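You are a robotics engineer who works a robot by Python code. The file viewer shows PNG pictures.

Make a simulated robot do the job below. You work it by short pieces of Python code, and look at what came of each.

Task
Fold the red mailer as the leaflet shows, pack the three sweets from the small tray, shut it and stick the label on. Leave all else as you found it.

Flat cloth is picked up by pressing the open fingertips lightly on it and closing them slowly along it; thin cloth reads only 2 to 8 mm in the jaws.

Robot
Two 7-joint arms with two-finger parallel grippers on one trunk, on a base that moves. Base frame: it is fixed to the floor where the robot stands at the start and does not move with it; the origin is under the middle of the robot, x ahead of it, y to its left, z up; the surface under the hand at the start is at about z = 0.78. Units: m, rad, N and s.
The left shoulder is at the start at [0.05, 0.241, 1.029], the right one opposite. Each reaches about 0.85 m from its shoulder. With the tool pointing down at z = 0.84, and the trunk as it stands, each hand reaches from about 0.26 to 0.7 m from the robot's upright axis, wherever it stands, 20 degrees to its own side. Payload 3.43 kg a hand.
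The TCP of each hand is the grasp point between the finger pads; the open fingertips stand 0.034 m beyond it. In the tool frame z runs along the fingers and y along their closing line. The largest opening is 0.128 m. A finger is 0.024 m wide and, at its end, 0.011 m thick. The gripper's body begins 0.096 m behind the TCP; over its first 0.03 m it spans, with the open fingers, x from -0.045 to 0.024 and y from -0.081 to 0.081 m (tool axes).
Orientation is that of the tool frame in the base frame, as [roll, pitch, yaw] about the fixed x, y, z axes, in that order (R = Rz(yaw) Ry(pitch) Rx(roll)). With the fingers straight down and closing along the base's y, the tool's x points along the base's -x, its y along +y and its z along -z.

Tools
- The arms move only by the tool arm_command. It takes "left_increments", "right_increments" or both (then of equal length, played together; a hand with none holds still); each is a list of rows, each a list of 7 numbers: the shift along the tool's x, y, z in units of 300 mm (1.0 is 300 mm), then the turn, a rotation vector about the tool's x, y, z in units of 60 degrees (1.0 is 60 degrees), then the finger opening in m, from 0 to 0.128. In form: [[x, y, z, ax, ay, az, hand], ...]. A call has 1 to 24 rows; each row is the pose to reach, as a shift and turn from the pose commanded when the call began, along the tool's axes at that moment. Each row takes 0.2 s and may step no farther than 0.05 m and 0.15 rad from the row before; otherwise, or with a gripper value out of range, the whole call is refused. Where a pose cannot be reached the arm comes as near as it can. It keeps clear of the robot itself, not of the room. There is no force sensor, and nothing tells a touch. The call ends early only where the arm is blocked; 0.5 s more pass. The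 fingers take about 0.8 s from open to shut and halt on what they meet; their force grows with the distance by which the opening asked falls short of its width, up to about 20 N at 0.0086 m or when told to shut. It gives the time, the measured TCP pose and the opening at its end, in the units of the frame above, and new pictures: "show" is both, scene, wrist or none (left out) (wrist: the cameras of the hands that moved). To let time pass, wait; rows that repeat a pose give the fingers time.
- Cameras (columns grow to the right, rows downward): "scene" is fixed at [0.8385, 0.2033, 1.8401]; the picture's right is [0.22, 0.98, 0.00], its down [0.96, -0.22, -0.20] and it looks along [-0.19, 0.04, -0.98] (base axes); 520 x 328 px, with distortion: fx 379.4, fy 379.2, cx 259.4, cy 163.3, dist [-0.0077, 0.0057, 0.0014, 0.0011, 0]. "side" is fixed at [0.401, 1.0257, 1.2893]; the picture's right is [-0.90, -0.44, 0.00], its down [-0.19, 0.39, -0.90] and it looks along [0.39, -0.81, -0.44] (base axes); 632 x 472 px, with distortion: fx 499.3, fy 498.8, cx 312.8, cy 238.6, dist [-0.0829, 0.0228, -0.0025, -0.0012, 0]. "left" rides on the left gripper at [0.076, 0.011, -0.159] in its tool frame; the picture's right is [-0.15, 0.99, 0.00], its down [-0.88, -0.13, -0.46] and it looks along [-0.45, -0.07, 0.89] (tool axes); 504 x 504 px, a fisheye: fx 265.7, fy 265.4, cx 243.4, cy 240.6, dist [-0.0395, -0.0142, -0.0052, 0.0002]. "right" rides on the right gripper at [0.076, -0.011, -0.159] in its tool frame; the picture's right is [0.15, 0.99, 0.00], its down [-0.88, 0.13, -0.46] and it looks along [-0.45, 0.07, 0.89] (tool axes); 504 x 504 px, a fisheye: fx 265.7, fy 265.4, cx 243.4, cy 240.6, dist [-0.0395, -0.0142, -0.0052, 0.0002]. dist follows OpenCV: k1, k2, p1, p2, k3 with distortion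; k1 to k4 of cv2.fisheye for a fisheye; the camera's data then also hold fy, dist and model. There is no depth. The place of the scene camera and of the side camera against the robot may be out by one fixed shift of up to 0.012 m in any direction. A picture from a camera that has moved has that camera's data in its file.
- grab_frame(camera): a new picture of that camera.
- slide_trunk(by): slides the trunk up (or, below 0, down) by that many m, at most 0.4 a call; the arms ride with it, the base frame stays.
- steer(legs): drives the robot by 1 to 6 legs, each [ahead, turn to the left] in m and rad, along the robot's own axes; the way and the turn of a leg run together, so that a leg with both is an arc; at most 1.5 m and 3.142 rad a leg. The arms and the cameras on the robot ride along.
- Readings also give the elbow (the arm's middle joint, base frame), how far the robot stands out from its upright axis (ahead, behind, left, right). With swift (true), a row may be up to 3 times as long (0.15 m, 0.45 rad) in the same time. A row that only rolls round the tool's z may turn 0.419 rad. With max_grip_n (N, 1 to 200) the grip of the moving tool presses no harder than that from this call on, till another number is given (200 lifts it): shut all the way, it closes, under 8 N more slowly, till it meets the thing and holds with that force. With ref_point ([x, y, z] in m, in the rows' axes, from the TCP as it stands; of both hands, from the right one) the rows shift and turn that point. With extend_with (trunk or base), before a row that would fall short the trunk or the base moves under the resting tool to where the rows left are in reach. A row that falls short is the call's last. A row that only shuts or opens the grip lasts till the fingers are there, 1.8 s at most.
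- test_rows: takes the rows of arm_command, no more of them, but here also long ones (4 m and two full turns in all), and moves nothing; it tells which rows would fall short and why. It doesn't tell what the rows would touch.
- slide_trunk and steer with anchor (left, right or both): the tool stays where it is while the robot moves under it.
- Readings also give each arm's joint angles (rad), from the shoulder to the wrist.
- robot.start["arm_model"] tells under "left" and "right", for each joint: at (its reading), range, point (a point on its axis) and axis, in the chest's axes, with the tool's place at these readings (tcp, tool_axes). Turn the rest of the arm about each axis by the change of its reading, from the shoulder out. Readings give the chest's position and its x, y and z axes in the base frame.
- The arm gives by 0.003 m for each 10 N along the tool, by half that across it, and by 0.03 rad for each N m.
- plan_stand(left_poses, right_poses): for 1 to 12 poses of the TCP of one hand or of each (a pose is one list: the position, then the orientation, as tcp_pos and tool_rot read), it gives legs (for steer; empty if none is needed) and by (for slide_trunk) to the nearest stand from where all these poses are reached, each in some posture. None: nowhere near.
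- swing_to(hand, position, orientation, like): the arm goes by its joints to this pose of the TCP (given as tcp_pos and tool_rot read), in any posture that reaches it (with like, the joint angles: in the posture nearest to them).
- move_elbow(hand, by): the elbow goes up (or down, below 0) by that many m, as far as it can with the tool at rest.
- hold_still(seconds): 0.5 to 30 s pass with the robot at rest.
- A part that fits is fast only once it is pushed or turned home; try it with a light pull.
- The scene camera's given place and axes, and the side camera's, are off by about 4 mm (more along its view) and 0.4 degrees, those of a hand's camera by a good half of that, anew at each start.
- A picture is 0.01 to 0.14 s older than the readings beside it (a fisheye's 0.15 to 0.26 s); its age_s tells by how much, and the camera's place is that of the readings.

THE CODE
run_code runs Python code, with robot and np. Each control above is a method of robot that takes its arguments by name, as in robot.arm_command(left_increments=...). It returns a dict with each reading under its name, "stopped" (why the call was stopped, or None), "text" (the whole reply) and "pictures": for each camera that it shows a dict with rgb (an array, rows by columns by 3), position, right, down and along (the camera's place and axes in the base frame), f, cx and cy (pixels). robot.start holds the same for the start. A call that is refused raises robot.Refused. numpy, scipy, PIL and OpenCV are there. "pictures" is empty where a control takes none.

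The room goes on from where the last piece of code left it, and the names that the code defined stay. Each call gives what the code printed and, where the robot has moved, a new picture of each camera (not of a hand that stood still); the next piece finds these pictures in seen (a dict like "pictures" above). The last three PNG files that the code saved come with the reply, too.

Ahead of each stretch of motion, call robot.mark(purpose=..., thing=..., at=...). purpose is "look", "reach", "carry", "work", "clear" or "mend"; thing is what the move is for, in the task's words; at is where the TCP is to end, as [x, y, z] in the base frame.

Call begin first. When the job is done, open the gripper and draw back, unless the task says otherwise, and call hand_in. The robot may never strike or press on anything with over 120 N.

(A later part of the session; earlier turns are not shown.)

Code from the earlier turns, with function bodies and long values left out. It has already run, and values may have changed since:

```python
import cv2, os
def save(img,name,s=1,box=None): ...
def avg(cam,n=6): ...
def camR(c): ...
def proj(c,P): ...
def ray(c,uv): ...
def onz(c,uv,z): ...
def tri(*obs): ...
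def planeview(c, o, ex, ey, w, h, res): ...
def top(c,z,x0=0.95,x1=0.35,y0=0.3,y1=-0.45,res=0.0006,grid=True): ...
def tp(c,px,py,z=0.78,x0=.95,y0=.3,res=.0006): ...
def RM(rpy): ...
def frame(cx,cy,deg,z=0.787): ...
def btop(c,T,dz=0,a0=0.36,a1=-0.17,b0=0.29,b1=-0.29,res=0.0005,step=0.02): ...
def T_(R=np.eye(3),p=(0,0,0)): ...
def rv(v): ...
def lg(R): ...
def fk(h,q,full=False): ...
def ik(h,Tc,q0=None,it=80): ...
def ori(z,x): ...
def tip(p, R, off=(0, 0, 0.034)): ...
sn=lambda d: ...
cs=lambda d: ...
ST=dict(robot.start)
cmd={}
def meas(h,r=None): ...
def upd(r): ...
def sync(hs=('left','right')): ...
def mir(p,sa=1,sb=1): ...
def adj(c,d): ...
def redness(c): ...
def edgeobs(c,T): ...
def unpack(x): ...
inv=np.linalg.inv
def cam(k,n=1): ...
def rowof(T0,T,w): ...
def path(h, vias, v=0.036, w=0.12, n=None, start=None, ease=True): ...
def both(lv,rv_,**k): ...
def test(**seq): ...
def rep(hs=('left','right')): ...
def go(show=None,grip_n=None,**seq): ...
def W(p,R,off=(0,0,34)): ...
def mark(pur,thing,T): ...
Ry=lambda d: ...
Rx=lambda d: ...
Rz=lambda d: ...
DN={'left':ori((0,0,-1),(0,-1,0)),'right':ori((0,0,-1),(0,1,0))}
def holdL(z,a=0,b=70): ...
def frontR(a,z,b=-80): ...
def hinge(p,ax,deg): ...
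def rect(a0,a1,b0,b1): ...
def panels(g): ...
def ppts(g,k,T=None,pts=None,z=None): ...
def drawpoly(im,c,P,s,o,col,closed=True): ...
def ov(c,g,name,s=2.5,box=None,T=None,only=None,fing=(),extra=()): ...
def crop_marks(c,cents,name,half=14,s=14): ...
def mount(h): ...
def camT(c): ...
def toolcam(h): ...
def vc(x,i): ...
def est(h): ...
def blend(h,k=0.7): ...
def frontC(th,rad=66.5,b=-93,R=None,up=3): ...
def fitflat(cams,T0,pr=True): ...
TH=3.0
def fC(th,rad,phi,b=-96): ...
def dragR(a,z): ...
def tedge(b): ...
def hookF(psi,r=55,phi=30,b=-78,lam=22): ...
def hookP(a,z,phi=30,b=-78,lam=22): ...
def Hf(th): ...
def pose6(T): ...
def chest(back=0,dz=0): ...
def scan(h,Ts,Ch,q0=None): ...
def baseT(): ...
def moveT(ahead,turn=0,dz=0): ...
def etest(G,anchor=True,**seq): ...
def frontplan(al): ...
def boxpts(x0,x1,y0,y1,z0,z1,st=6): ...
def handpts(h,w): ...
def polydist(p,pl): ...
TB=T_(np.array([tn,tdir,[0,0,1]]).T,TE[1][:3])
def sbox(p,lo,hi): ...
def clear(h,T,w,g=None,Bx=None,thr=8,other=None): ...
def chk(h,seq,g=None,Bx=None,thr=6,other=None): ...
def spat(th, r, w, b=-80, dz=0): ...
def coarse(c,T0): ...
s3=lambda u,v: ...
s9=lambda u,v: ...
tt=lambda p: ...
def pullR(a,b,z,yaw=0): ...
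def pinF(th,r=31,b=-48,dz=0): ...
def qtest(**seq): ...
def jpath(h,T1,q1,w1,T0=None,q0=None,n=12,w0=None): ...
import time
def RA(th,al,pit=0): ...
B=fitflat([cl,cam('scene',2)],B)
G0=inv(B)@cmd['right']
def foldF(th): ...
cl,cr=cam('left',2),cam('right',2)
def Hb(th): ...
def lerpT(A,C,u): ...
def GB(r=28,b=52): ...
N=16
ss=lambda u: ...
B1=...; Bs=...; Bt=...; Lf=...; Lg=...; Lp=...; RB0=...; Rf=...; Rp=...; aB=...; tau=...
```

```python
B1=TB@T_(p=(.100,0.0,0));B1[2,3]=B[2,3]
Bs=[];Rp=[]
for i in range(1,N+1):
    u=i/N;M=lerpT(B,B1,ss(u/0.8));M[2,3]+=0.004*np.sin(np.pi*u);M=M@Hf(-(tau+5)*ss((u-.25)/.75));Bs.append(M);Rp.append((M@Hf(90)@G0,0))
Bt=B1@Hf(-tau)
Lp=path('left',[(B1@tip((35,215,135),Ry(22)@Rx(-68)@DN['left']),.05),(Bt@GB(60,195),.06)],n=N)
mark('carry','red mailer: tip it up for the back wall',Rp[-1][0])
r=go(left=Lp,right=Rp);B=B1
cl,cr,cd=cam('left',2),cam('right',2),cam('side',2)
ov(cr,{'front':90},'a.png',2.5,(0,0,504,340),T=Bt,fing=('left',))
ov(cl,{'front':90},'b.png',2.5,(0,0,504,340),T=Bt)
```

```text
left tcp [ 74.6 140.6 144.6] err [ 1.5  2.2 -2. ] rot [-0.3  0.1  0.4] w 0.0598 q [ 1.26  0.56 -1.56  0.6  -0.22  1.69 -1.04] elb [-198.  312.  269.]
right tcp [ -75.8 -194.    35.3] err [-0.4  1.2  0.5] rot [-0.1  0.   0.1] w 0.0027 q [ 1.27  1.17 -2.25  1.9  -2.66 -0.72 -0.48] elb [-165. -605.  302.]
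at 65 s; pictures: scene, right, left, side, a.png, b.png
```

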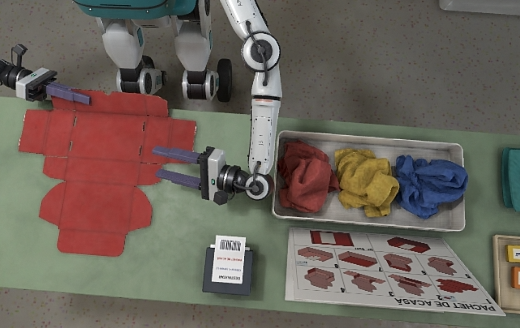

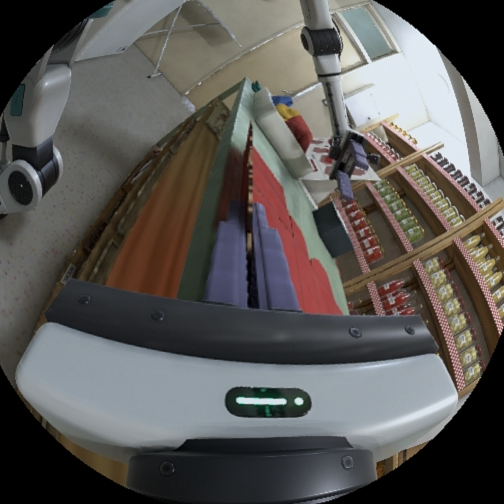

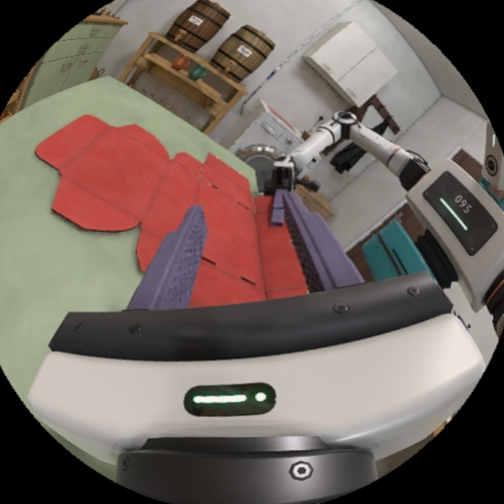

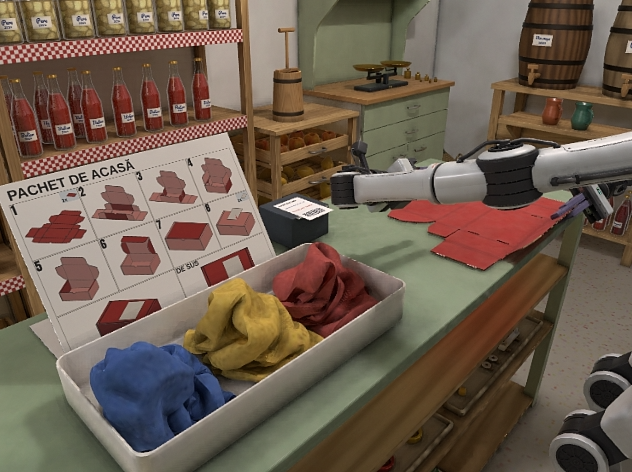

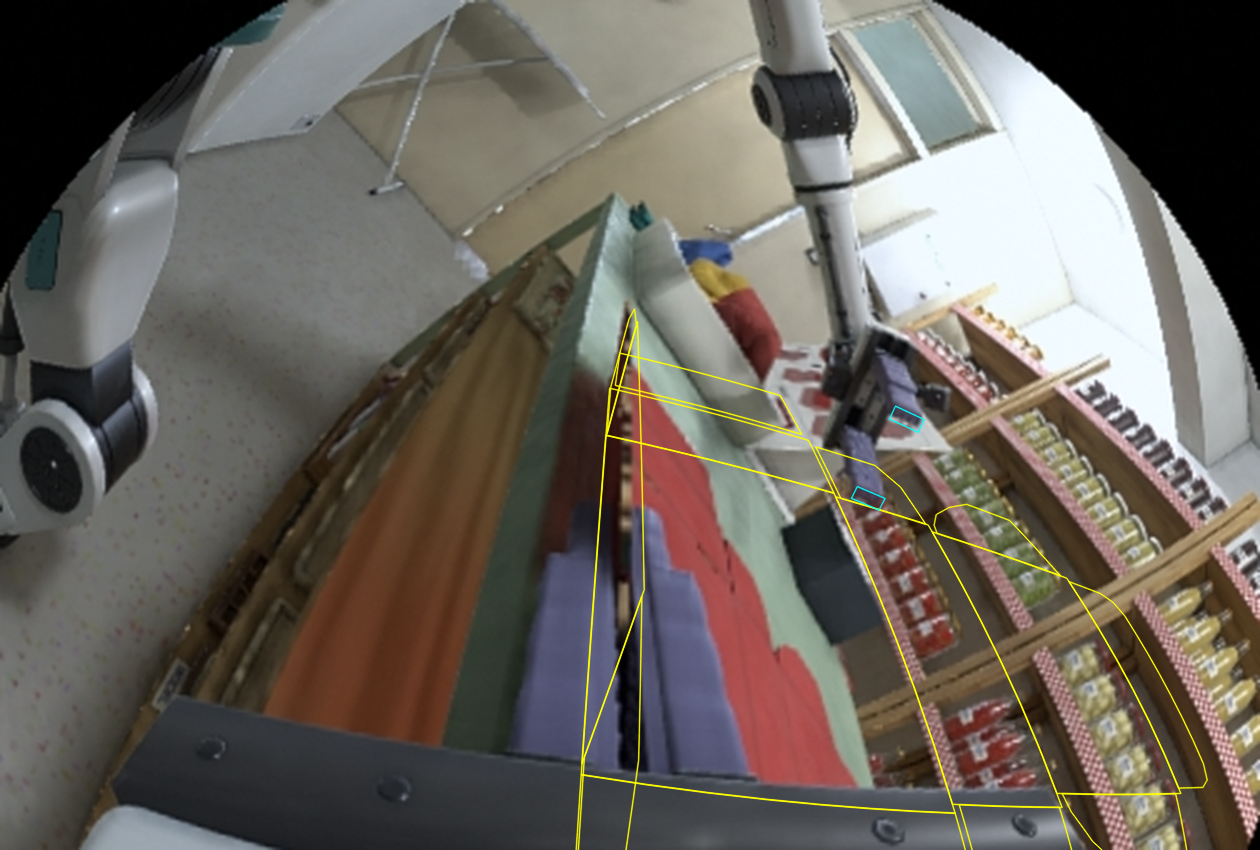

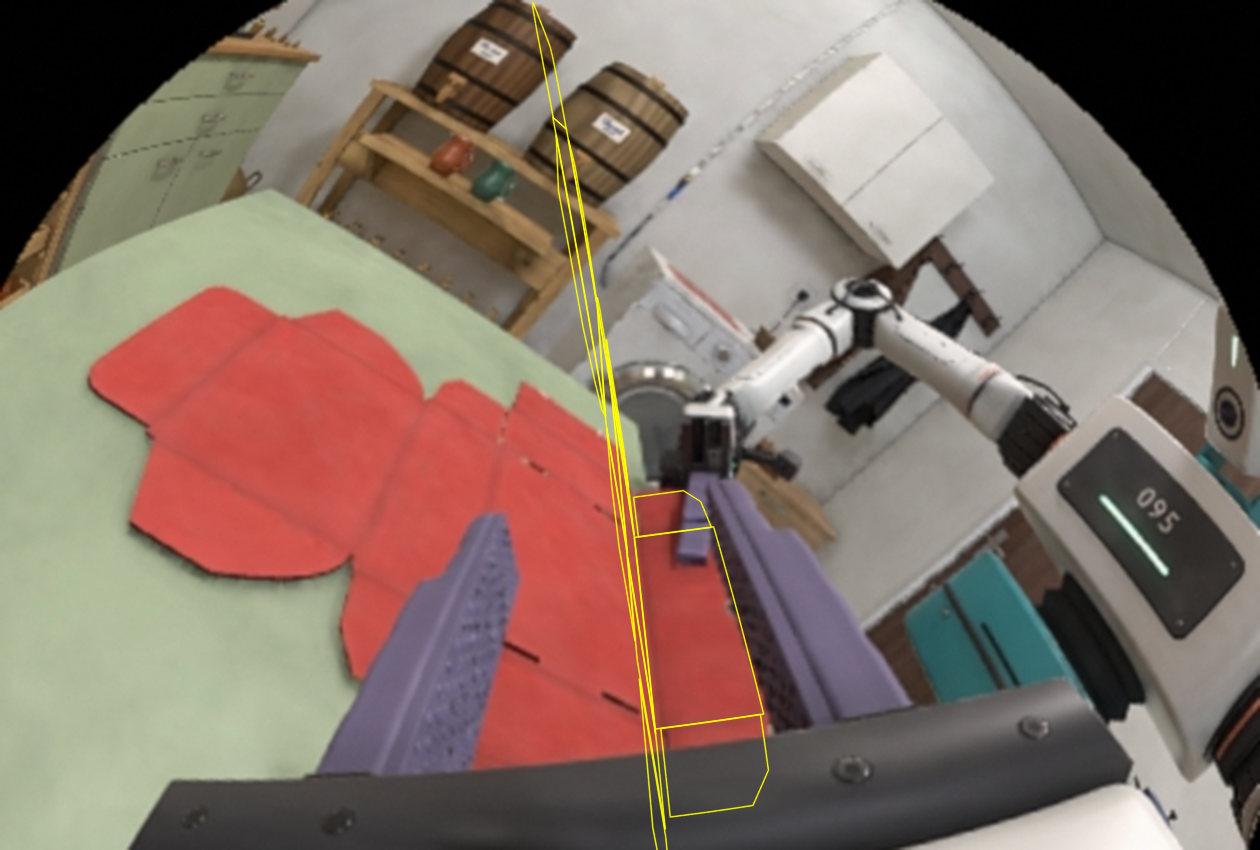

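```python
from scipy.optimize import minimize
def masks(c):
    f=c['rgb'].astype(np.float32);r_,g_,b_=f[...,0],f[...,1],f[...,2]
    red=np.clip((r_/(np.maximum(g_,b_)+6)-1.2)/0.55,0,1)*(r_>25)*(g_<1.45*b_+12)
    grn=np.clip((g_/(r_+1)-0.85)/0.2,0,1)*(g_>b_*1.03)*(g_>45)*(g_>r_*0.8)
    return red,grn
def render(c,g,T,box,ss_=3):
    im=np.zeros(((box[3]-box[1])*ss_,(box[2]-box[0])*ss_),np.uint8)
    for k,(M,pl) in panels(g).items():
        pl=np.array(pl,float);Q=np.concatenate([np.linspace(pl[i],pl[(i+1)%len(pl)],5)[:-1] for i in range(len(pl))])
        for z in(0,TH):
            p=np.c_[Q,np.full(len(Q),z),np.ones(len(Q))]@M.T;p[:,:3]/=1000
            uv=(proj(c,(p@T.T)[:,:3])-box[:2]+.5)*ss_-.5
            cv2.fillPoly(im,[np.round(np.clip(uv,-3000,3000)*8).astype(np.int32)],255,cv2.LINE_8,3)
    for s_,n in((1,'L'),(-1,'R')):
        P=np.vstack([ppts(g,'o'+n,T,[(-68,176*s_),(68,176*s_)]),ppts(g,'i'+n,T,[(65,183*s_),(-65,183*s_)])])
        cv2.fillPoly(im,[np.round(np.clip((proj(c,P)-box[:2]+.5)*ss_-.5,-3000,3000)*8).astype(np.int32)],255,cv2.LINE_8,3)
    return cv2.resize(im,None,fx=1/ss_,fy=1/ss_,interpolation=cv2.INTER_AREA).astype(np.float32)/255
def pT(T,g):
    G=lambda k:g.get(k,0)
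    return T@T_(Rz(G('yaw'))@Rx(G('roll')),np.array([G('da'),G('db'),G('dz')])/1000)@Hf(-G('tilt'))
def fit(cams,g0,free,T=None,margin=14,prior=0.02,it=2):
    T=B if T is None else T;g=dict(g0)
    for rep_ in range(it):
        D=[]
        for c in cams:
            H_,W_=c['rgb'].shape[:2];m=render(c,g,pT(T,g),np.array([0,0,W_,H_]),1);roi=cv2.dilate((m>0).astype(np.uint8),np.ones((2*margin+1,)*2))
            ys,xs=np.nonzero(roi);box=np.array([xs.min(),ys.min(),xs.max()+1,ys.max()+1]);red,grn=masks(c)
            D.append((c,box,((grn-red)*roi)[box[1]:box[3],box[0]:box[2]]))
        x0=np.array([g.get(k,0) for k in free],float)
        def f(y):
            gg=dict(g);gg.update(zip(free,y));Tt=pT(T,gg)
            return sum((render(c,gg,Tt,box)*w).sum() for c,box,w in D)+prior*((y-x0)**2).sum()
        y=minimize(f,x0,method='Powell',options=dict(xtol=0.05,ftol=1e-5,maxfev=900,direc=np.eye(len(free))*2)).x
        g.update(zip(free,map(float,y)))
    print({k:round(g[k],1) for k in free});return g
cs_=cam('scene',2);t0=time.time()
g=fit([cl,cs_,cd,cr],{'front':46,'tilt':3,'back':-3},['da','db','yaw','tilt','back','lid','front','dz','roll'],it=2);print(time.time()-t0)
ov(cl,g,'a.png',3,(0,60,400,340),T=pT(B,g));ov(cd,g,'b.png',5,(370,170,632,290),T=pT(B,g))
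```

```text
{'da': 1.1, 'db': 2.1, 'yaw': 0.4, 'tilt': 1.8, 'back': -2.9, 'lid': 0.8, 'front': 39.3, 'dz': 1.2, 'roll': -0.2}
36.09499764442444
at 65 s; pictures: a.png, b.png
```

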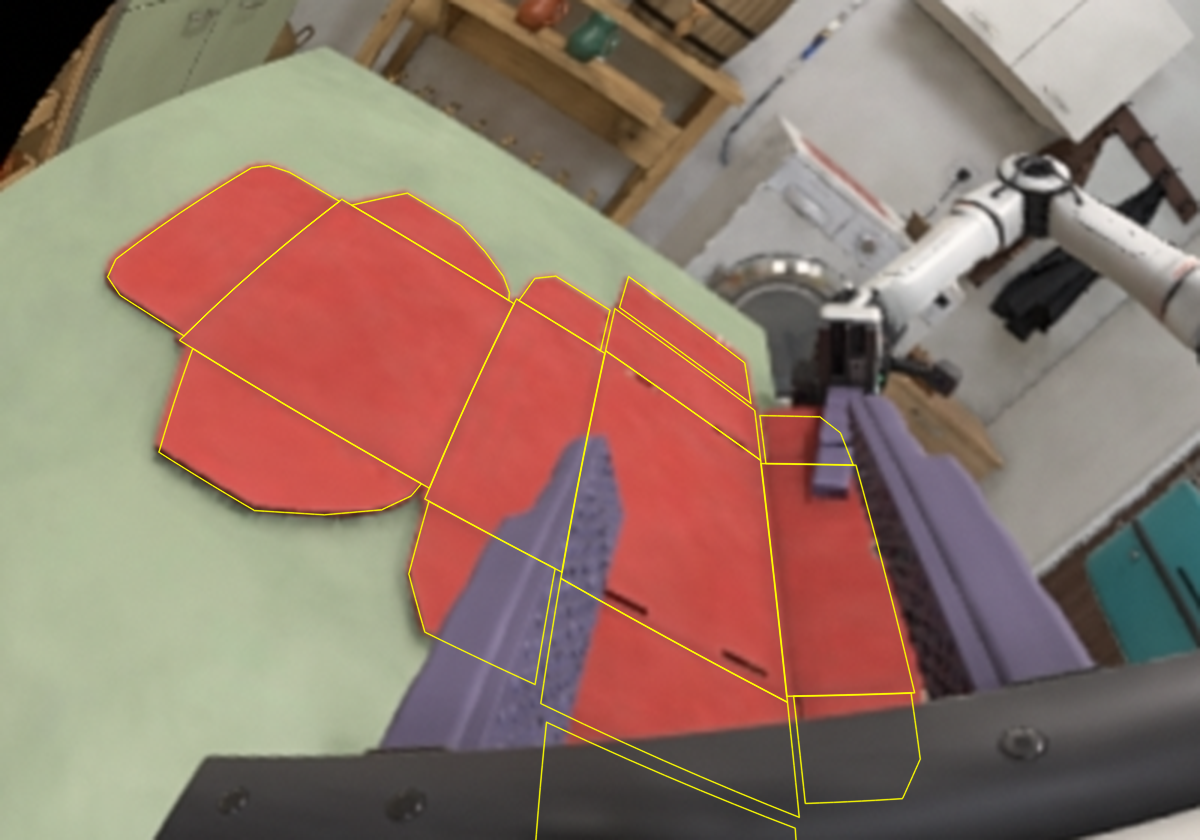

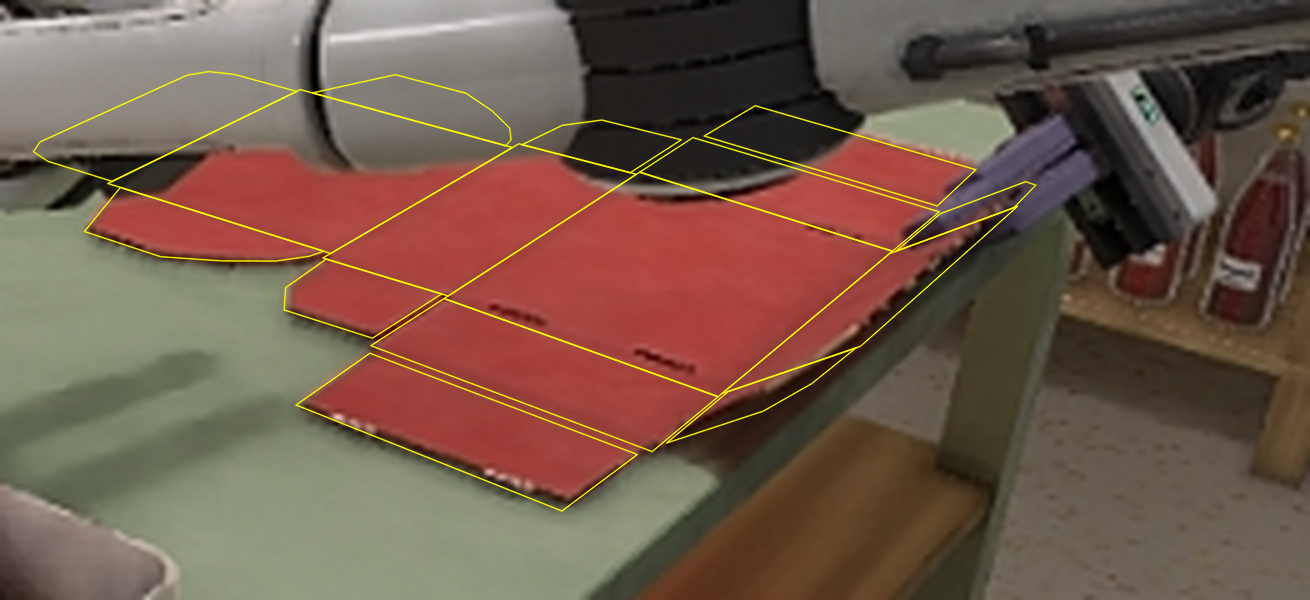

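```python
def shiftB(a=0,b=0,z=0): return B@T_(p=np.array([a,b,z])/1000)
def GB(r=28,b=52,al=14): return tip((68.5+r,b,1.5),ori((-sn(al),-cs(al),0),(cs(al),-sn(al),0)),(-0.012,0,0.0335))
HA,SA=130,-70
def Apose(a,z,th): return shiftB(a,0,z)@Hf(th)@G0
Rp=path('right',[(Apose(SA,HA,66),0)],n=12)
Bk=shiftB(SA-2,0,104)   # frame of a level blank whose back wall the left hand will hold
Lp=path('left',[(Bk@GB(34,200,0),.128)],n=12)
gh={'front':46,'tilt':-23,'back':5,'lid':4}
Bh=shiftB(SA,0,HA)
print(np.round((inv(B)@np.r_[ppts(gh,'tuck',pT(Bh,gh))[3],1])*1000))
chk('right',Rp,None,thr=10);chk('left',Lp,gh,pT(Bh,gh),thr=15)
Lg=path('left',[(Bk@GB(31,125,7),.128),(Bk@GB(),.128)],start=Lp[-1])
chk('left',Lg,gh,pT(Bh,gh),thr=15)
test(left=Lp+Lg,right=Rp)
Lf=[(lerpT(Bk,B,u**1.5)@Hb(114*u)@GB(),0) for u in np.linspace(0.1,1,10)];Rf=[(lerpT(Bh,B,u**1.5)@Hf(66+44*u)@G0,0) for u in np.linspace(0.1,1,10)]
t=test(left=Lp[1::2]+Lg+Lf,right=Rp[1::2]+[Rp[-1]]*len(Lg)+Rf)
chk('left',Lf,None,thr=15)
```

```text
[ 243.  -72.    9. 1000.]
0 body/tray:14.6
1 body/tray:8.2
2 body/tray:1.3
3 body/tray:-6.1
4 body/tray:-12.5
5 body/tray:-20
6 body/tray:-24
7 body/tray:-24.2
8 body/tray:-24.2
9 body/tray:-24.1
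10 body/tray:-23.8
11 body/tray:-23.5
0 body/tray:-0.5
2 f-/back:14 f-/beL:14.4 f-/wL:14.3
3 f-/back:13.8 f-/lid:13 f-/beL:14.5 f-/wL:12.2
4 f-/back:13.8 f-/lid:11.7 f-/beL:14.6 f-/wL:9.8 body/beL:14.1
TEST 17 right hand would fall short: row 7, 8, 9, 10, 11, 12, 13, 14, 15, 16, 17 (row 7: joint 3, 5 at its end (1 is at the shoulder); short by 0.008 m and 0.017 rad; another posture of the arm reaches the last pose; with extend_with the robot looks for a place from which the rows are in reach)
TEST 21 right hand would fall short: row 4, 5, 6, 7, 8, 9, 10, 11, 12, 13, 14, 15, 16, 17, 18 (row 4: joint 3, 5 at its end (1 is at the shoulder); short by 0.022 m and 0.052 rad; another posture of the arm reaches the last pose; with extend_with the robot looks for a place from which the rows are in reach)
9 body/table:12.1
at 65 s; pictures: scene, side
```

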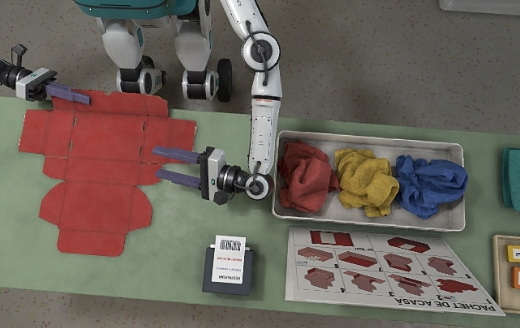

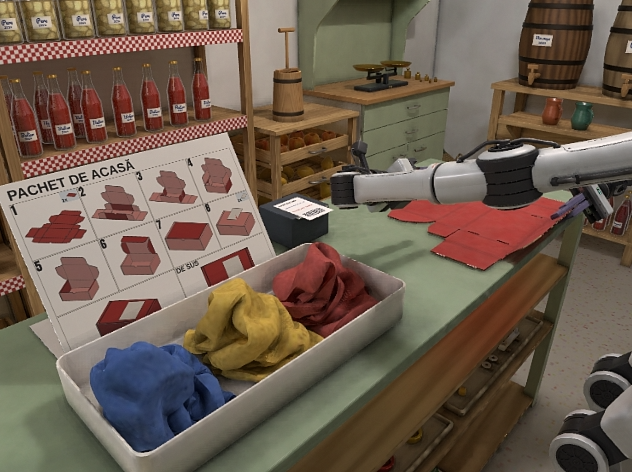

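```python
def selfmotion(h,T,q0,sgn,n=40,step=0.06):
    Ch=chest();Tc=inv(Ch)@T;q=np.array(q0,float);out=[];prev=None
    for i in range(n):
        for k in range(4):
            Tq,P,A=fk(h,q,True);e=np.r_[Tc[:3,3]-Tq[:3,3],0.25*lg(Tc[:3,:3]@Tq[:3,:3].T)];J=np.vstack([np.cross(A,Tq[:3,3]-P).T,0.25*A.T]);q=q+np.linalg.pinv(J)@e
        nv=np.linalg.svd(J)[2][-1]
        if prev is None: nv*=sgn*np.sign(fk(h,q+.01*nv,True)[1][3][2]-P[3][2])
        elif nv@prev<0: nv=-nv
        prev=nv;out.append((q.copy(),(inv(B)@Ch@np.r_[P[3],1])[:3]*1000));q=q+nv*step
    return out
for q,e in selfmotion('right',cmd['right'],ST['right_joint angles'],-1,40,0.12)[::3]: print(np.round(q,2),np.round(e))
print()
T1=Apose(-50,130,66)@np.eye(4);T1[:3,3]-=B[:3,1]*0.05
q1,e=ik('right',inv(chest())@T1,[.6,1,-1.2,2,-2,0.2,-1]);print(e)
for sg in(-1,1):
    for q,e in selfmotion('right',T1,q1,sg,24,0.15)[::3]: print(np.round(q,2),np.round(e))
    print()
```

```text
[ 1.27  1.17 -2.24  1.9  -2.66 -0.71 -0.49] [-255. -477.  299.]
[ 1.08  1.21 -2.01  1.9  -2.81 -0.68 -0.37] [-273. -482.  285.]
[ 0.88  1.23 -1.77  1.9  -2.95 -0.66 -0.26] [-289. -485.  272.]
[ 0.68  1.24 -1.53  1.9  -3.08 -0.65 -0.14] [-304. -486.  259.]
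[ 0.48  1.23 -1.29  1.9  -3.22 -0.65 -0.03] [-319. -486.  246.]
[ 0.29  1.2  -1.06  1.9  -3.37 -0.66  0.09] [-334. -483.  232.]
[ 0.11  1.15 -0.83  1.9  -3.53 -0.69  0.22] [-352. -478.  214.]
[-0.04  1.07 -0.62  1.9  -3.71 -0.74  0.37] [-371. -469.  194.]
[-0.16  0.97 -0.42  1.9  -3.9  -0.82  0.51] [-393. -453.  168.]
[-0.24  0.82 -0.24  1.9  -4.09 -0.94  0.65] [-415. -427.  139.]
[-0.28  0.65 -0.08  1.9  -4.28 -1.09  0.75] [-433. -389.  107.]
[-0.28  0.45  0.06  1.9  -4.44 -1.28  0.83] [-444. -340.   79.]
[-0.25  0.25  0.21  1.9  -4.6  -1.49  0.87] [-443. -284.   57.]
[-0.2   0.05  0.35  1.9  -4.74 -1.7   0.88] [-431. -226.   45.]

1.9091027389573178e-16
[ 0.05  1.73 -0.64  2.22  0.03  0.78 -2.58] [-366. -510.  390.]
[ 0.37  1.69 -0.93  2.22 -0.07  0.79 -2.49] [-375. -512.  375.]
[ 0.7   1.67 -1.23  2.22 -0.13  0.79 -2.43] [-381. -513.  365.]
[ 1.02  1.66 -1.53  2.22 -0.17  0.79 -2.39] [-386. -513.  357.]
[ 1.35  1.67 -1.84  2.22 -0.22  0.8  -2.35] [-390. -513.  349.]
[ 1.67  1.68 -2.14  2.22 -0.27  0.81 -2.3 ] [-395. -513.  339.]
[ 1.99  1.72 -2.43  2.22 -0.34  0.83 -2.22] [-403. -512.  325.]
[ 2.3   1.8  -2.68  2.22 -0.48  0.87 -2.09] [-415. -507.  297.]

[ 0.05  1.73 -0.64  2.22  0.03  0.78 -2.58] [-366. -510.  390.]
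[-0.23  1.83 -0.43  2.22  0.2   0.8  -2.75] [-346. -503.  418.]
[-0.43  2.   -0.34  2.22  0.45  0.86 -2.99] [-312. -484.  456.]
[-0.57  2.21 -0.33  2.22  0.7   0.98 -3.23] [-269. -451.  493.]
[-0.7   2.45 -0.37  2.22  0.92  1.17 -3.43] [-219. -400.  519.]
[-0.83  2.7  -0.45  2.22  1.09  1.41 -3.59] [-169. -335.  526.]
[-0.97  2.95 -0.56  2.22  1.23  1.68 -3.71] [-128. -262.  508.]
[-1.14  3.18 -0.7   2.22  1.35  1.97 -3.79] [-102. -192.  467.]
at 65 s; pictures: none, as the robot has not moved
```

```python
Bq=pT(B,{'da':1,'db':1.5,'yaw':0.3})
Rp=path('right',[(B@Hf(90)@G0,0)])
def GA(b=30,r=22,lean=50,h='left'):
    # pose in the flat wall's frame: lowest tip corner at radius r
    s=1 if h=='left' else -1
    return inv(Hf(90))@tip((-68.5,b,1.5+r),Rx(-lean*s)@DN[h],(-0.012,0,0.0335))
GAL=GA()
Lp=path('left',[(Bq@Hf(90)@GA(110,112),.05),(Bq@Hf(90)@GA(62,74),.04),(Bq@Hf(90)@GAL,.03)])
gs=[{'front':43+47*min(1,(i+1)/len(Rp))} for i in range(len(Lp))]
print(len(Rp),len(Lp));chk('left',Lp,gs,Bq,thr=10,other=Rp)
test(left=Lp,right=Rp)
```

```text
8 13
TEST 13 every row is in reach
at 65 s; pictures: scene, side
```

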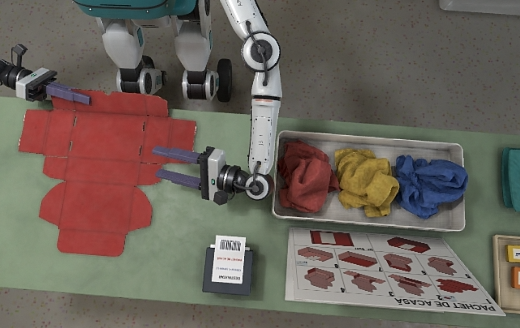

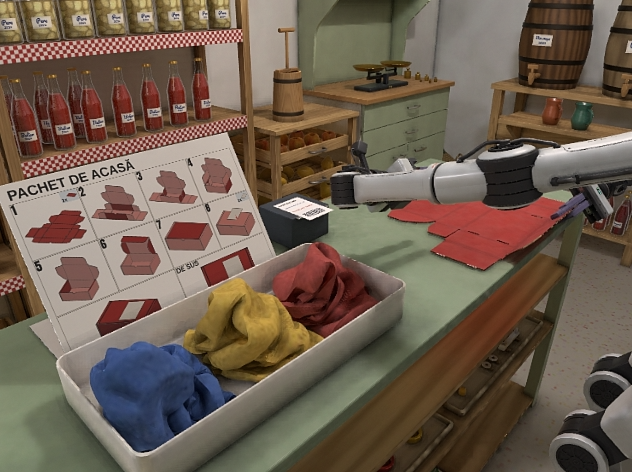

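```python
Rp=[(B@Hf(t)@G0,0) for t in(46,52,60,68,76,83,88,90)]
blend('left',0.7)
Lp=path('left',[(Bq@Hf(90)@GA(110,112),.05),(Bq@Hf(90)@GA(62,74),.04),(Bq@Hf(90)@GAL,.03)])
mark('reach','red mailer: front wall',Lp[-1][0])
r=go(left=Lp,right=Rp)
cl,cr,cs_=cam('left',2),cam('right',2),cam('scene',2)
g=fit([cl,cs_,cr],{'front':90},['da','db','yaw','front'],it=1)
ov(cl,g,'a.png',3,(0,0,504,340),T=pT(B,g),fing=('left','right'))
```

```text
blend left [ 1.8  1.3 -0.6]
left tcp [-68.5  47.7  52.7] err [-0.7 -1.4 -1.6] rot [0.  0.4 0. ] w 0.0296 q [ 1.4   0.76 -1.87  1.96 -1.25  0.47 -0.76] elb [-180.  490.  306.]
right tcp [-68.4 -81.2  51.1] err [-0.4  2.2  1.4] rot [-0.  -0.2  0.1] w 0.0027 q [ 1.62  0.96 -2.53  1.75 -2.69 -0.85  0.53] elb [-197. -439.  343.]
{'da': 1.6, 'db': 1.9, 'yaw': 0.4, 'front': 87.5}
at 68 s; pictures: scene, right, left, side, a.png
```

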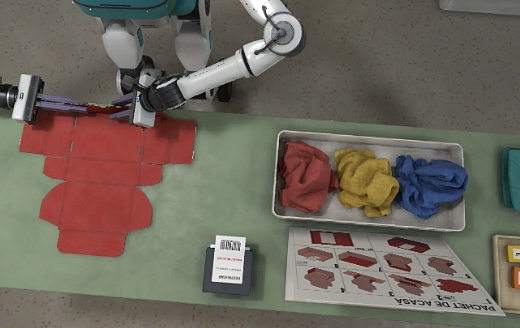

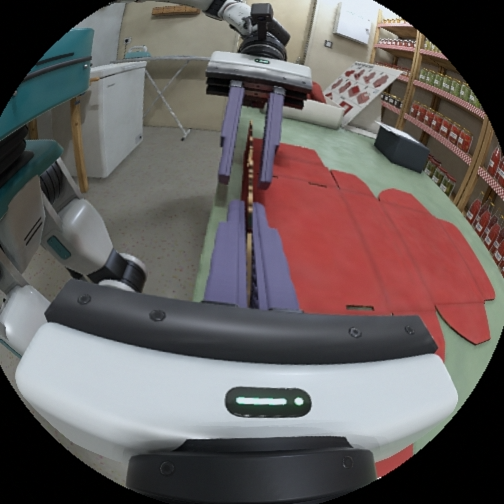

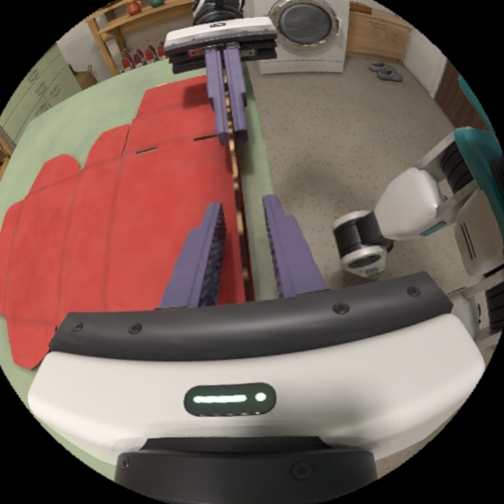

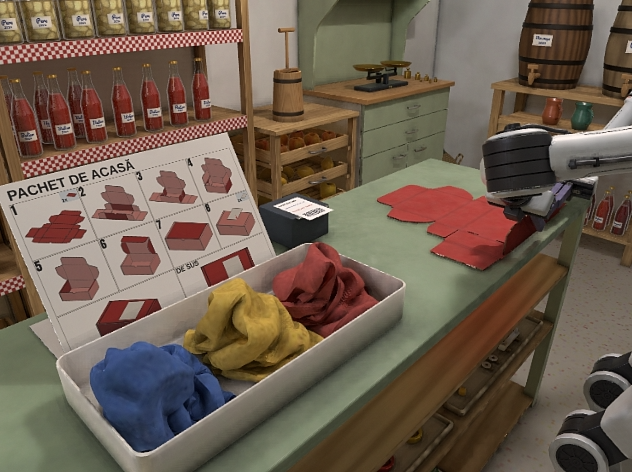

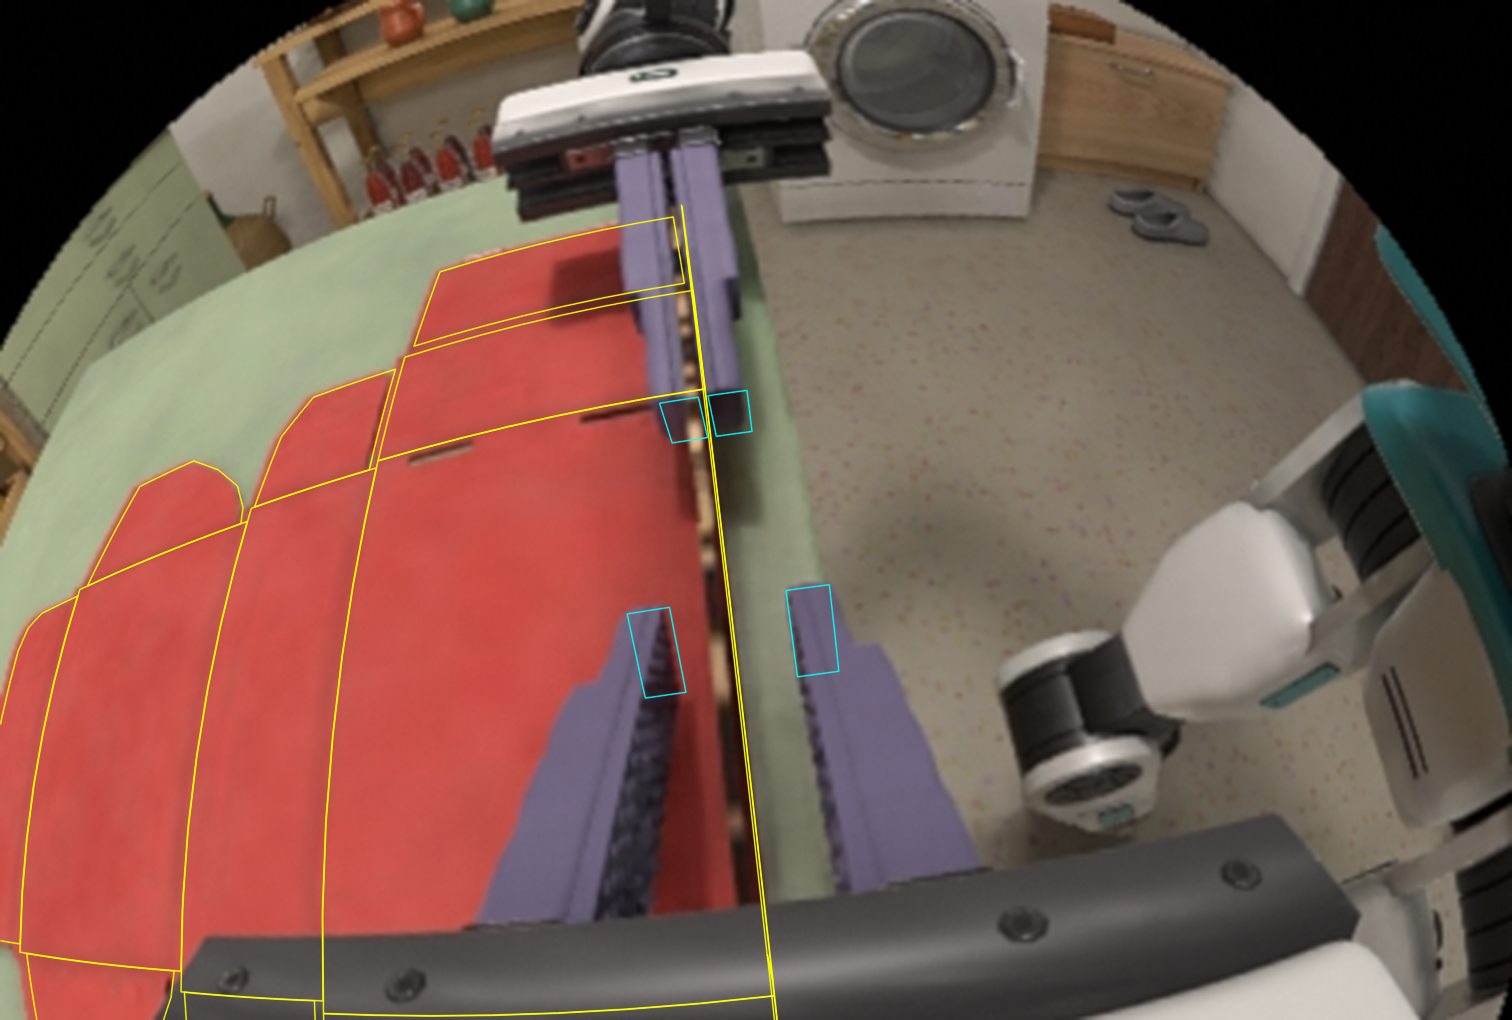

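```python
B=pT(B,g)@T_(p=(0.0008,0,0));blend('left',0.6)
GAL=inv(B@Hf(90))@cmd['left'];Tn=B@Hf(90)@GA(30,21);GAL=GA(30,21)
mark('reach','red mailer: front wall',Tn)
r=go(left=[(Tn,.02),(Tn,0.0),(Tn,0.0),(Tn,0.0)])
mark('clear','red mailer: front wall',cmd['right'])
r=go(right=[(cmd['right'].copy(),0.03)])
cl=cam('left',2);ov(cl,{'front':90},'a.png',3,(0,0,504,340),fing=('left','right'))
```

```text
blend left [-0.5 -1.8 -0.9]
left tcp [-69.4  49.8  53.6] err [-0.9  1.9  0.3] rot [ 0.2 -0.2  0. ] w 0.0027 q [ 1.4   0.77 -1.87  1.96 -1.26  0.47 -0.77] elb [-182.  488.  307.]
right tcp [-70.9 -83.1  50.6] err [0.1 1.7 0.9] rot [ 0.  -0.2 -0. ] w 0.03 q [ 1.62  0.97 -2.53  1.76 -2.69 -0.85  0.52] elb [-200. -443.  343.]
at 70 s; pictures: scene, right, left, side, a.png
```

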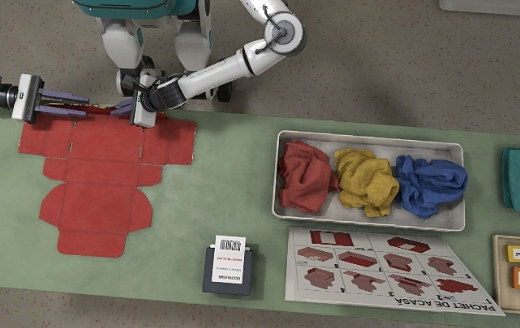

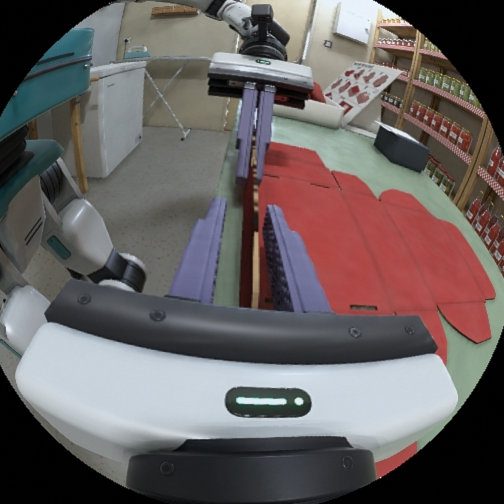

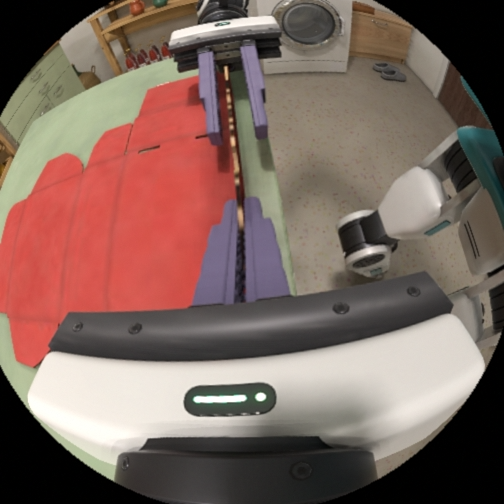

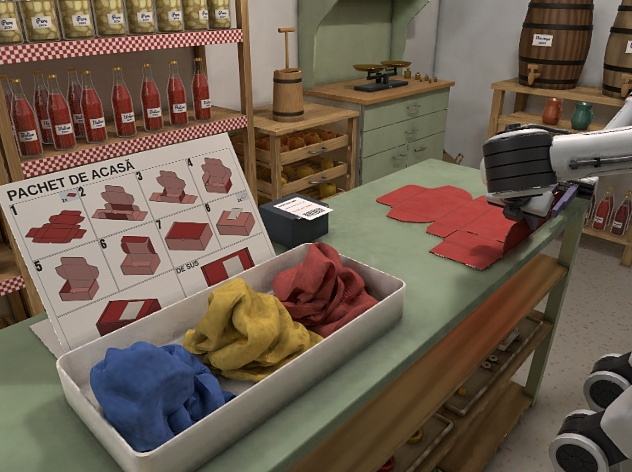

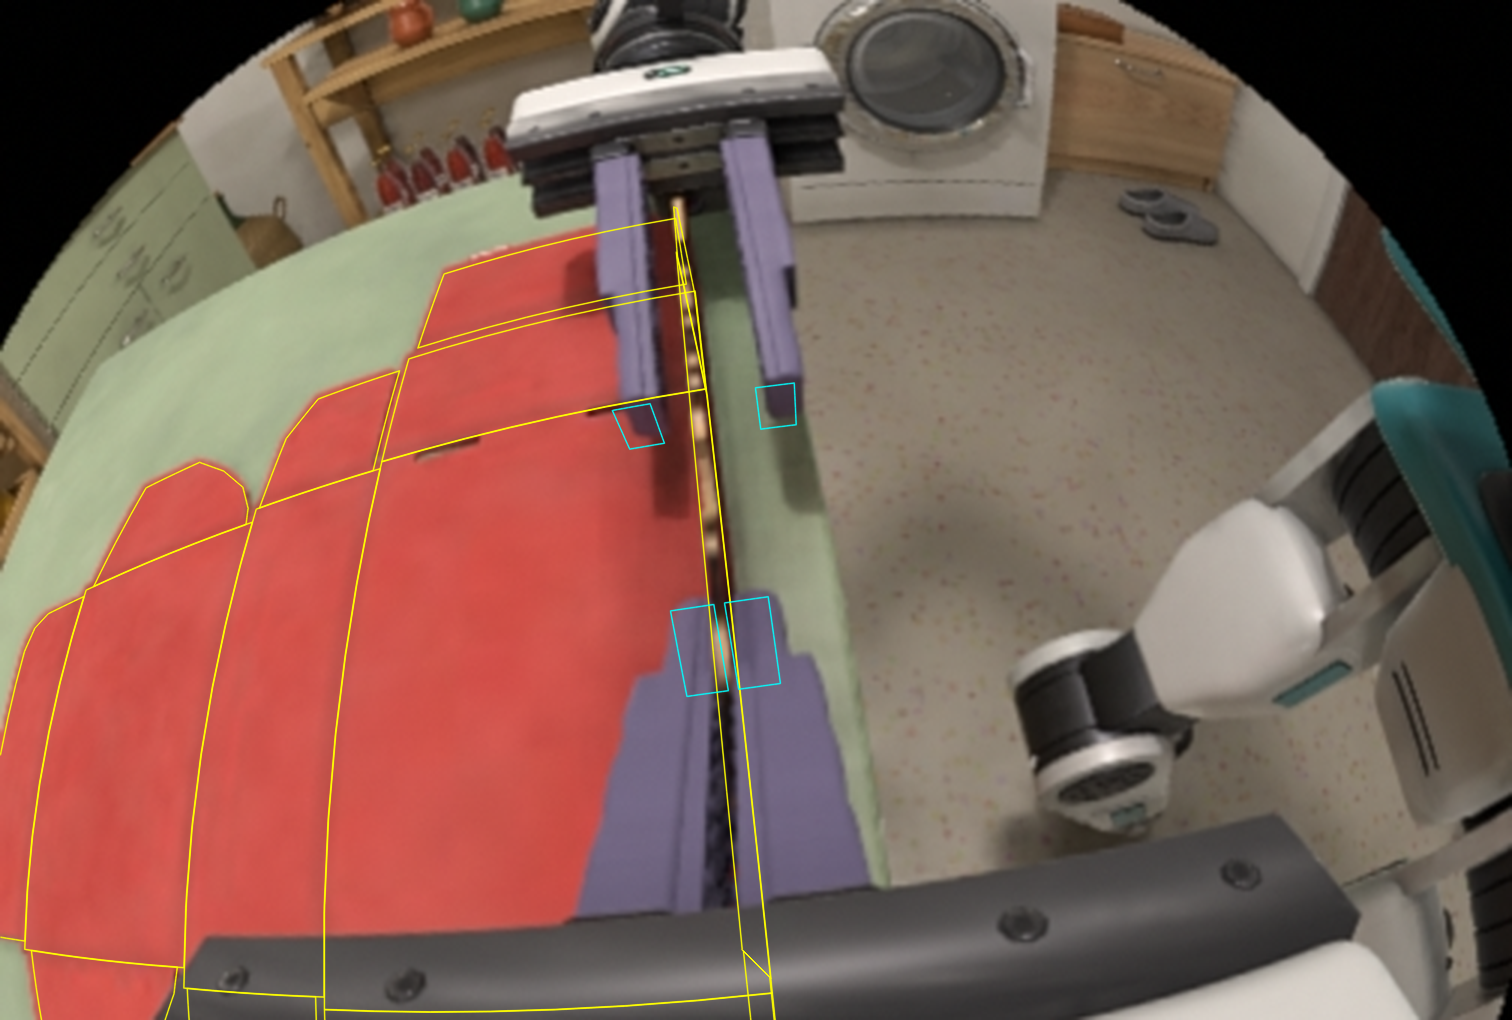

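```python
def GBR(r=28,b=-52,al=14): return tip((68.5+r,b,1.5),ori((-sn(al),cs(al),0),(cs(al),sn(al),0)),(-0.012,0,0.0335))
HA,SA,SB=130,-40,30
Bh=shiftB(SA,SB,HA);Bk=shiftB(SA-2,SB,104)
Tpre=Bk@GBR(34,-200,0)
q1,e=ik('right',inv(chest())@Tpre,[1.0,1.0,-1.3,1.2,0,1.3,-1]);print(np.round(q1,2),e)
q2,e=ik('right',inv(chest())@Bk@GBR(),q1);print(np.round(q2,2),e)
c0=cmd['right'].copy();c0[:3,3]+=B[:3,:3]@[0,-0.03,0.075]
q0,e=ik('right',inv(chest())@c0,ST['right_joint angles'],11);print(np.round(q0,2),e)
rng=np.random.default_rng(1);good=[];t0=time.time()
for it in range(80):
    p=dict(a=rng.uniform(-20,110),b=rng.uniform(-260,-150),z=rng.uniform(110,180),al=rng.uniform(15,60),pit=rng.uniform(15,50),th=rng.uniform(100,150))
    zt=np.array([sn(p['al'])*cs(p['pit']),cs(p['al'])*cs(p['pit']),-sn(p['pit'])]);Rv=ori(zt,(0,0,1))@rv([0,0,np.radians(p['th']-90)])
    Rp=path('right',[(c0,.04),(B@tip((p['a'],p['b'],p['z']),Rv),.08),(Tpre,.128)])
    t=qtest(right=Rp)
    if 'every' in t: good.append((len(Rp),p,Rp));print(len(Rp),{k:round(v) for k,v in p.items()})
    elif it<4: print(t[:140])
    if time.time()-t0>45 or len(good)>7: break
```

```text
[ 1.05  0.83 -1.49  0.79 -0.04  1.59 -0.47] 2.085723967120853e-16
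[ 1.12  0.51 -1.54  0.71 -0.12  1.57 -0.42] 2.158212900469497e-16
[ 1.85  1.14 -2.57  1.86 -2.86 -0.89  0.77] 0.009761454369565273
right hand would fall short: row 3, 4, 5, 6, 7 (row 3: joint 3, 5 at its end (1 is at the shoulder); short by 0.016 m and 0.0 rad; another p
right hand would fall short: row 3, 4, 5, 6, 7, 8, 9, 10, 11, 12, 13, 14, 15, 16, 17 (row 3: joint 3, 5 at its end (1 is at the shoulder); s
right hand would fall short: row 3, 4, 5, 6, 7, 8, 9, 10, 11, 12, 13, 14, 15 (row 3: joint 3, 5 at its end (1 is at the shoulder); short by 
right hand would fall short: row 3, 4, 5, 6, 7, 8, 9, 10, 11, 12, 13, 14, 15, 16, 17, 18, 19, 20 (row 3: joint 3, 5 at its end (1 is at the
at 70 s; pictures: scene, side
```

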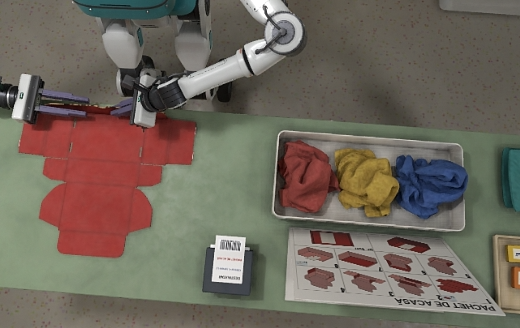

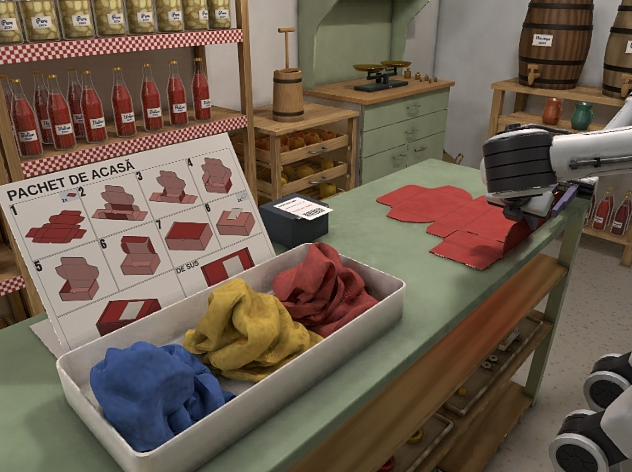

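```python
def HP(al,pit,roll=0):
    zt=np.array([sn(al)*cs(pit),cs(al)*cs(pit),-sn(pit)]);return ori(zt,(0,0,1))@rv([0,0,np.radians(roll)])
print(np.round((inv(B)@Tpre)[:3,:3],2),np.round(HP(0,0,90),2))
rng=np.random.default_rng(2);good=[];t0=time.time();msgs={}
for it in range(150):
    p=dict(db=rng.uniform(-5,20),p1=rng.uniform(18,35),a=rng.uniform(0,100),b=rng.uniform(-130,-50),z=rng.uniform(90,170),al=rng.uniform(20,50),pit=rng.uniform(20,50),ro=rng.uniform(0,40),al3=rng.uniform(5,30),pit3=rng.uniform(25,50),ro3=rng.uniform(40,80))
    V1=B@tip((-62,-48+p['db'],92),HP(3,p['p1']))
    Rp=path('right',[(V1,.05),(B@tip((p['a'],p['b'],p['z']),HP(p['al'],p['pit'],p['ro'])),.08),(B@tip((95,-150,105),HP(p['al3'],p['pit3'],p['ro3'])),.11),(Tpre,.128)])
    t=qtest(right=Rp)
    if 'every' in t: good.append((len(Rp),p,Rp));print(len(Rp),{k:round(v) for k,v in p.items()})
    else: m=t[t.find('(row'):][:42];msgs[m]=msgs.get(m,0)+1
    if time.time()-t0>50 or len(good)>7: break
print(it,sorted(msgs.items(),key=lambda x:-x[1])[:8])
```

```text
[[ 1.  0.  0.]
 [ 0.  0.  1.]
 [ 0. -1.  0.]] [[ 1.  0.  0.]
 [ 0.  0.  1.]
 [ 0. -1.  0.]]
27 {'db': 8, 'p1': 21, 'a': 68, 'b': -58, 'z': 152, 'al': 49, 'pit': 38, 'ro': 13, 'al3': 11, 'pit3': 45, 'ro3': 72}
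27 {'db': 4, 'p1': 20, 'a': 95, 'b': -89, 'z': 95, 'al': 49, 'pit': 40, 'ro': 18, 'al3': 9, 'pit3': 42, 'ro3': 44}
26 {'db': 15, 'p1': 20, 'a': 55, 'b': -120, 'z': 112, 'al': 43, 'pit': 31, 'ro': 33, 'al3': 23, 'pit3': 41, 'ro3': 46}
24 {'db': 18, 'p1': 21, 'a': 81, 'b': -59, 'z': 114, 'al': 38, 'pit': 36, 'ro': 37, 'al3': 10, 'pit3': 34, 'ro3': 67}
26 {'db': 14, 'p1': 23, 'a': 15, 'b': -107, 'z': 100, 'al': 43, 'pit': 26, 'ro': 23, 'al3': 15, 'pit3': 39, 'ro3': 77}
27 {'db': 7, 'p1': 20, 'a': 69, 'b': -105, 'z': 111, 'al': 45, 'pit': 27, 'ro': 12, 'al3': 16, 'pit3': 44, 'ro3': 71}
27 {'db': 7, 'p1': 20, 'a': 1, 'b': -91, 'z': 103, 'al': 47, 'pit': 21, 'ro': 5, 'al3': 28, 'pit3': 31, 'ro3': 65}
149 [('(row 3: joint 3, 5 at its end (1 is at the', 63), ('(row 2: joint 3, 5 at its end (1 is at the', 46), ('(row 5: joint 3, 5 at its end (1 is at the', 10), ('(row 8: joint 3, 5 at its end (1 is at the', 4), ('(row 6: joint 3, 5 at its end (1 is at the', 3), ('(row 4: joint 3, 5 at its end (1 is at the', 3), ('(row 10: joint 3, 5 at its end (1 is at th', 3), ('(row 11: joint 3, 5 at its end (1 is at th', 3)]
at 70 s; pictures: scene, side
```

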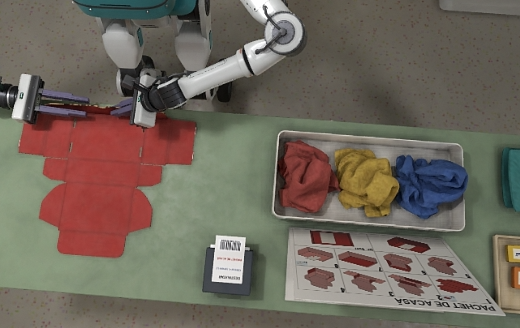

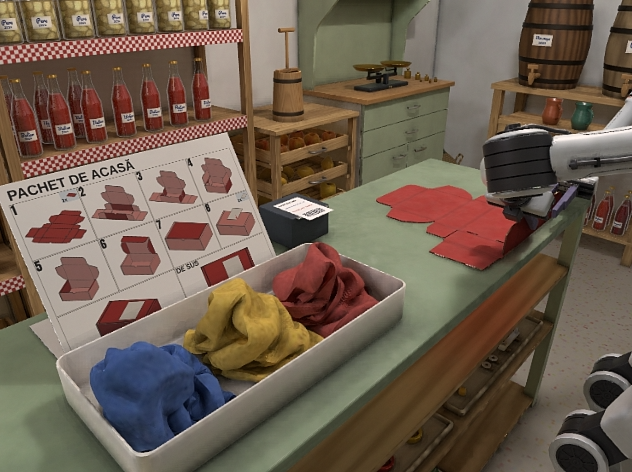

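```python
gh={'front':67,'tilt':-23,'back':5,'lid':4}
Lg=None
for i,(n,p,Rp) in enumerate(good):
    print('--',i);chk('right',Rp,{'front':90},thr=7,other=(cmd['left'],.003))
    Rg=path('right',[(Bk@GBR(31,-125,7),.128),(Bk@GBR(),.128)],start=Rp[-1])
    Rf=[(lerpT(Bk,shiftB(0,SB),u**1.5)@Hb(114*u)@GBR(),0) for u in np.linspace(0.2,1,5)]
    print(qtest(right=Rp[1::2]+Rg[1::2]+Rf)[:150])
chk('right',Rg,gh,pT(Bh,gh),thr=12)
Lp=path('left',[(Bh@Hf(90)@GAL,0)],n=9);print(qtest(left=Lp))
```

```text
-- 0
every row is in reach
-- 1
every row is in reach
-- 2
every row is in reach
-- 3
every row is in reach
-- 4
every row is in reach
-- 5
every row is in reach
-- 6
every row is in reach
4 f+/lid:11.7 f+/wR:9.8
every row is in reach
at 70 s; pictures: scene, side
```

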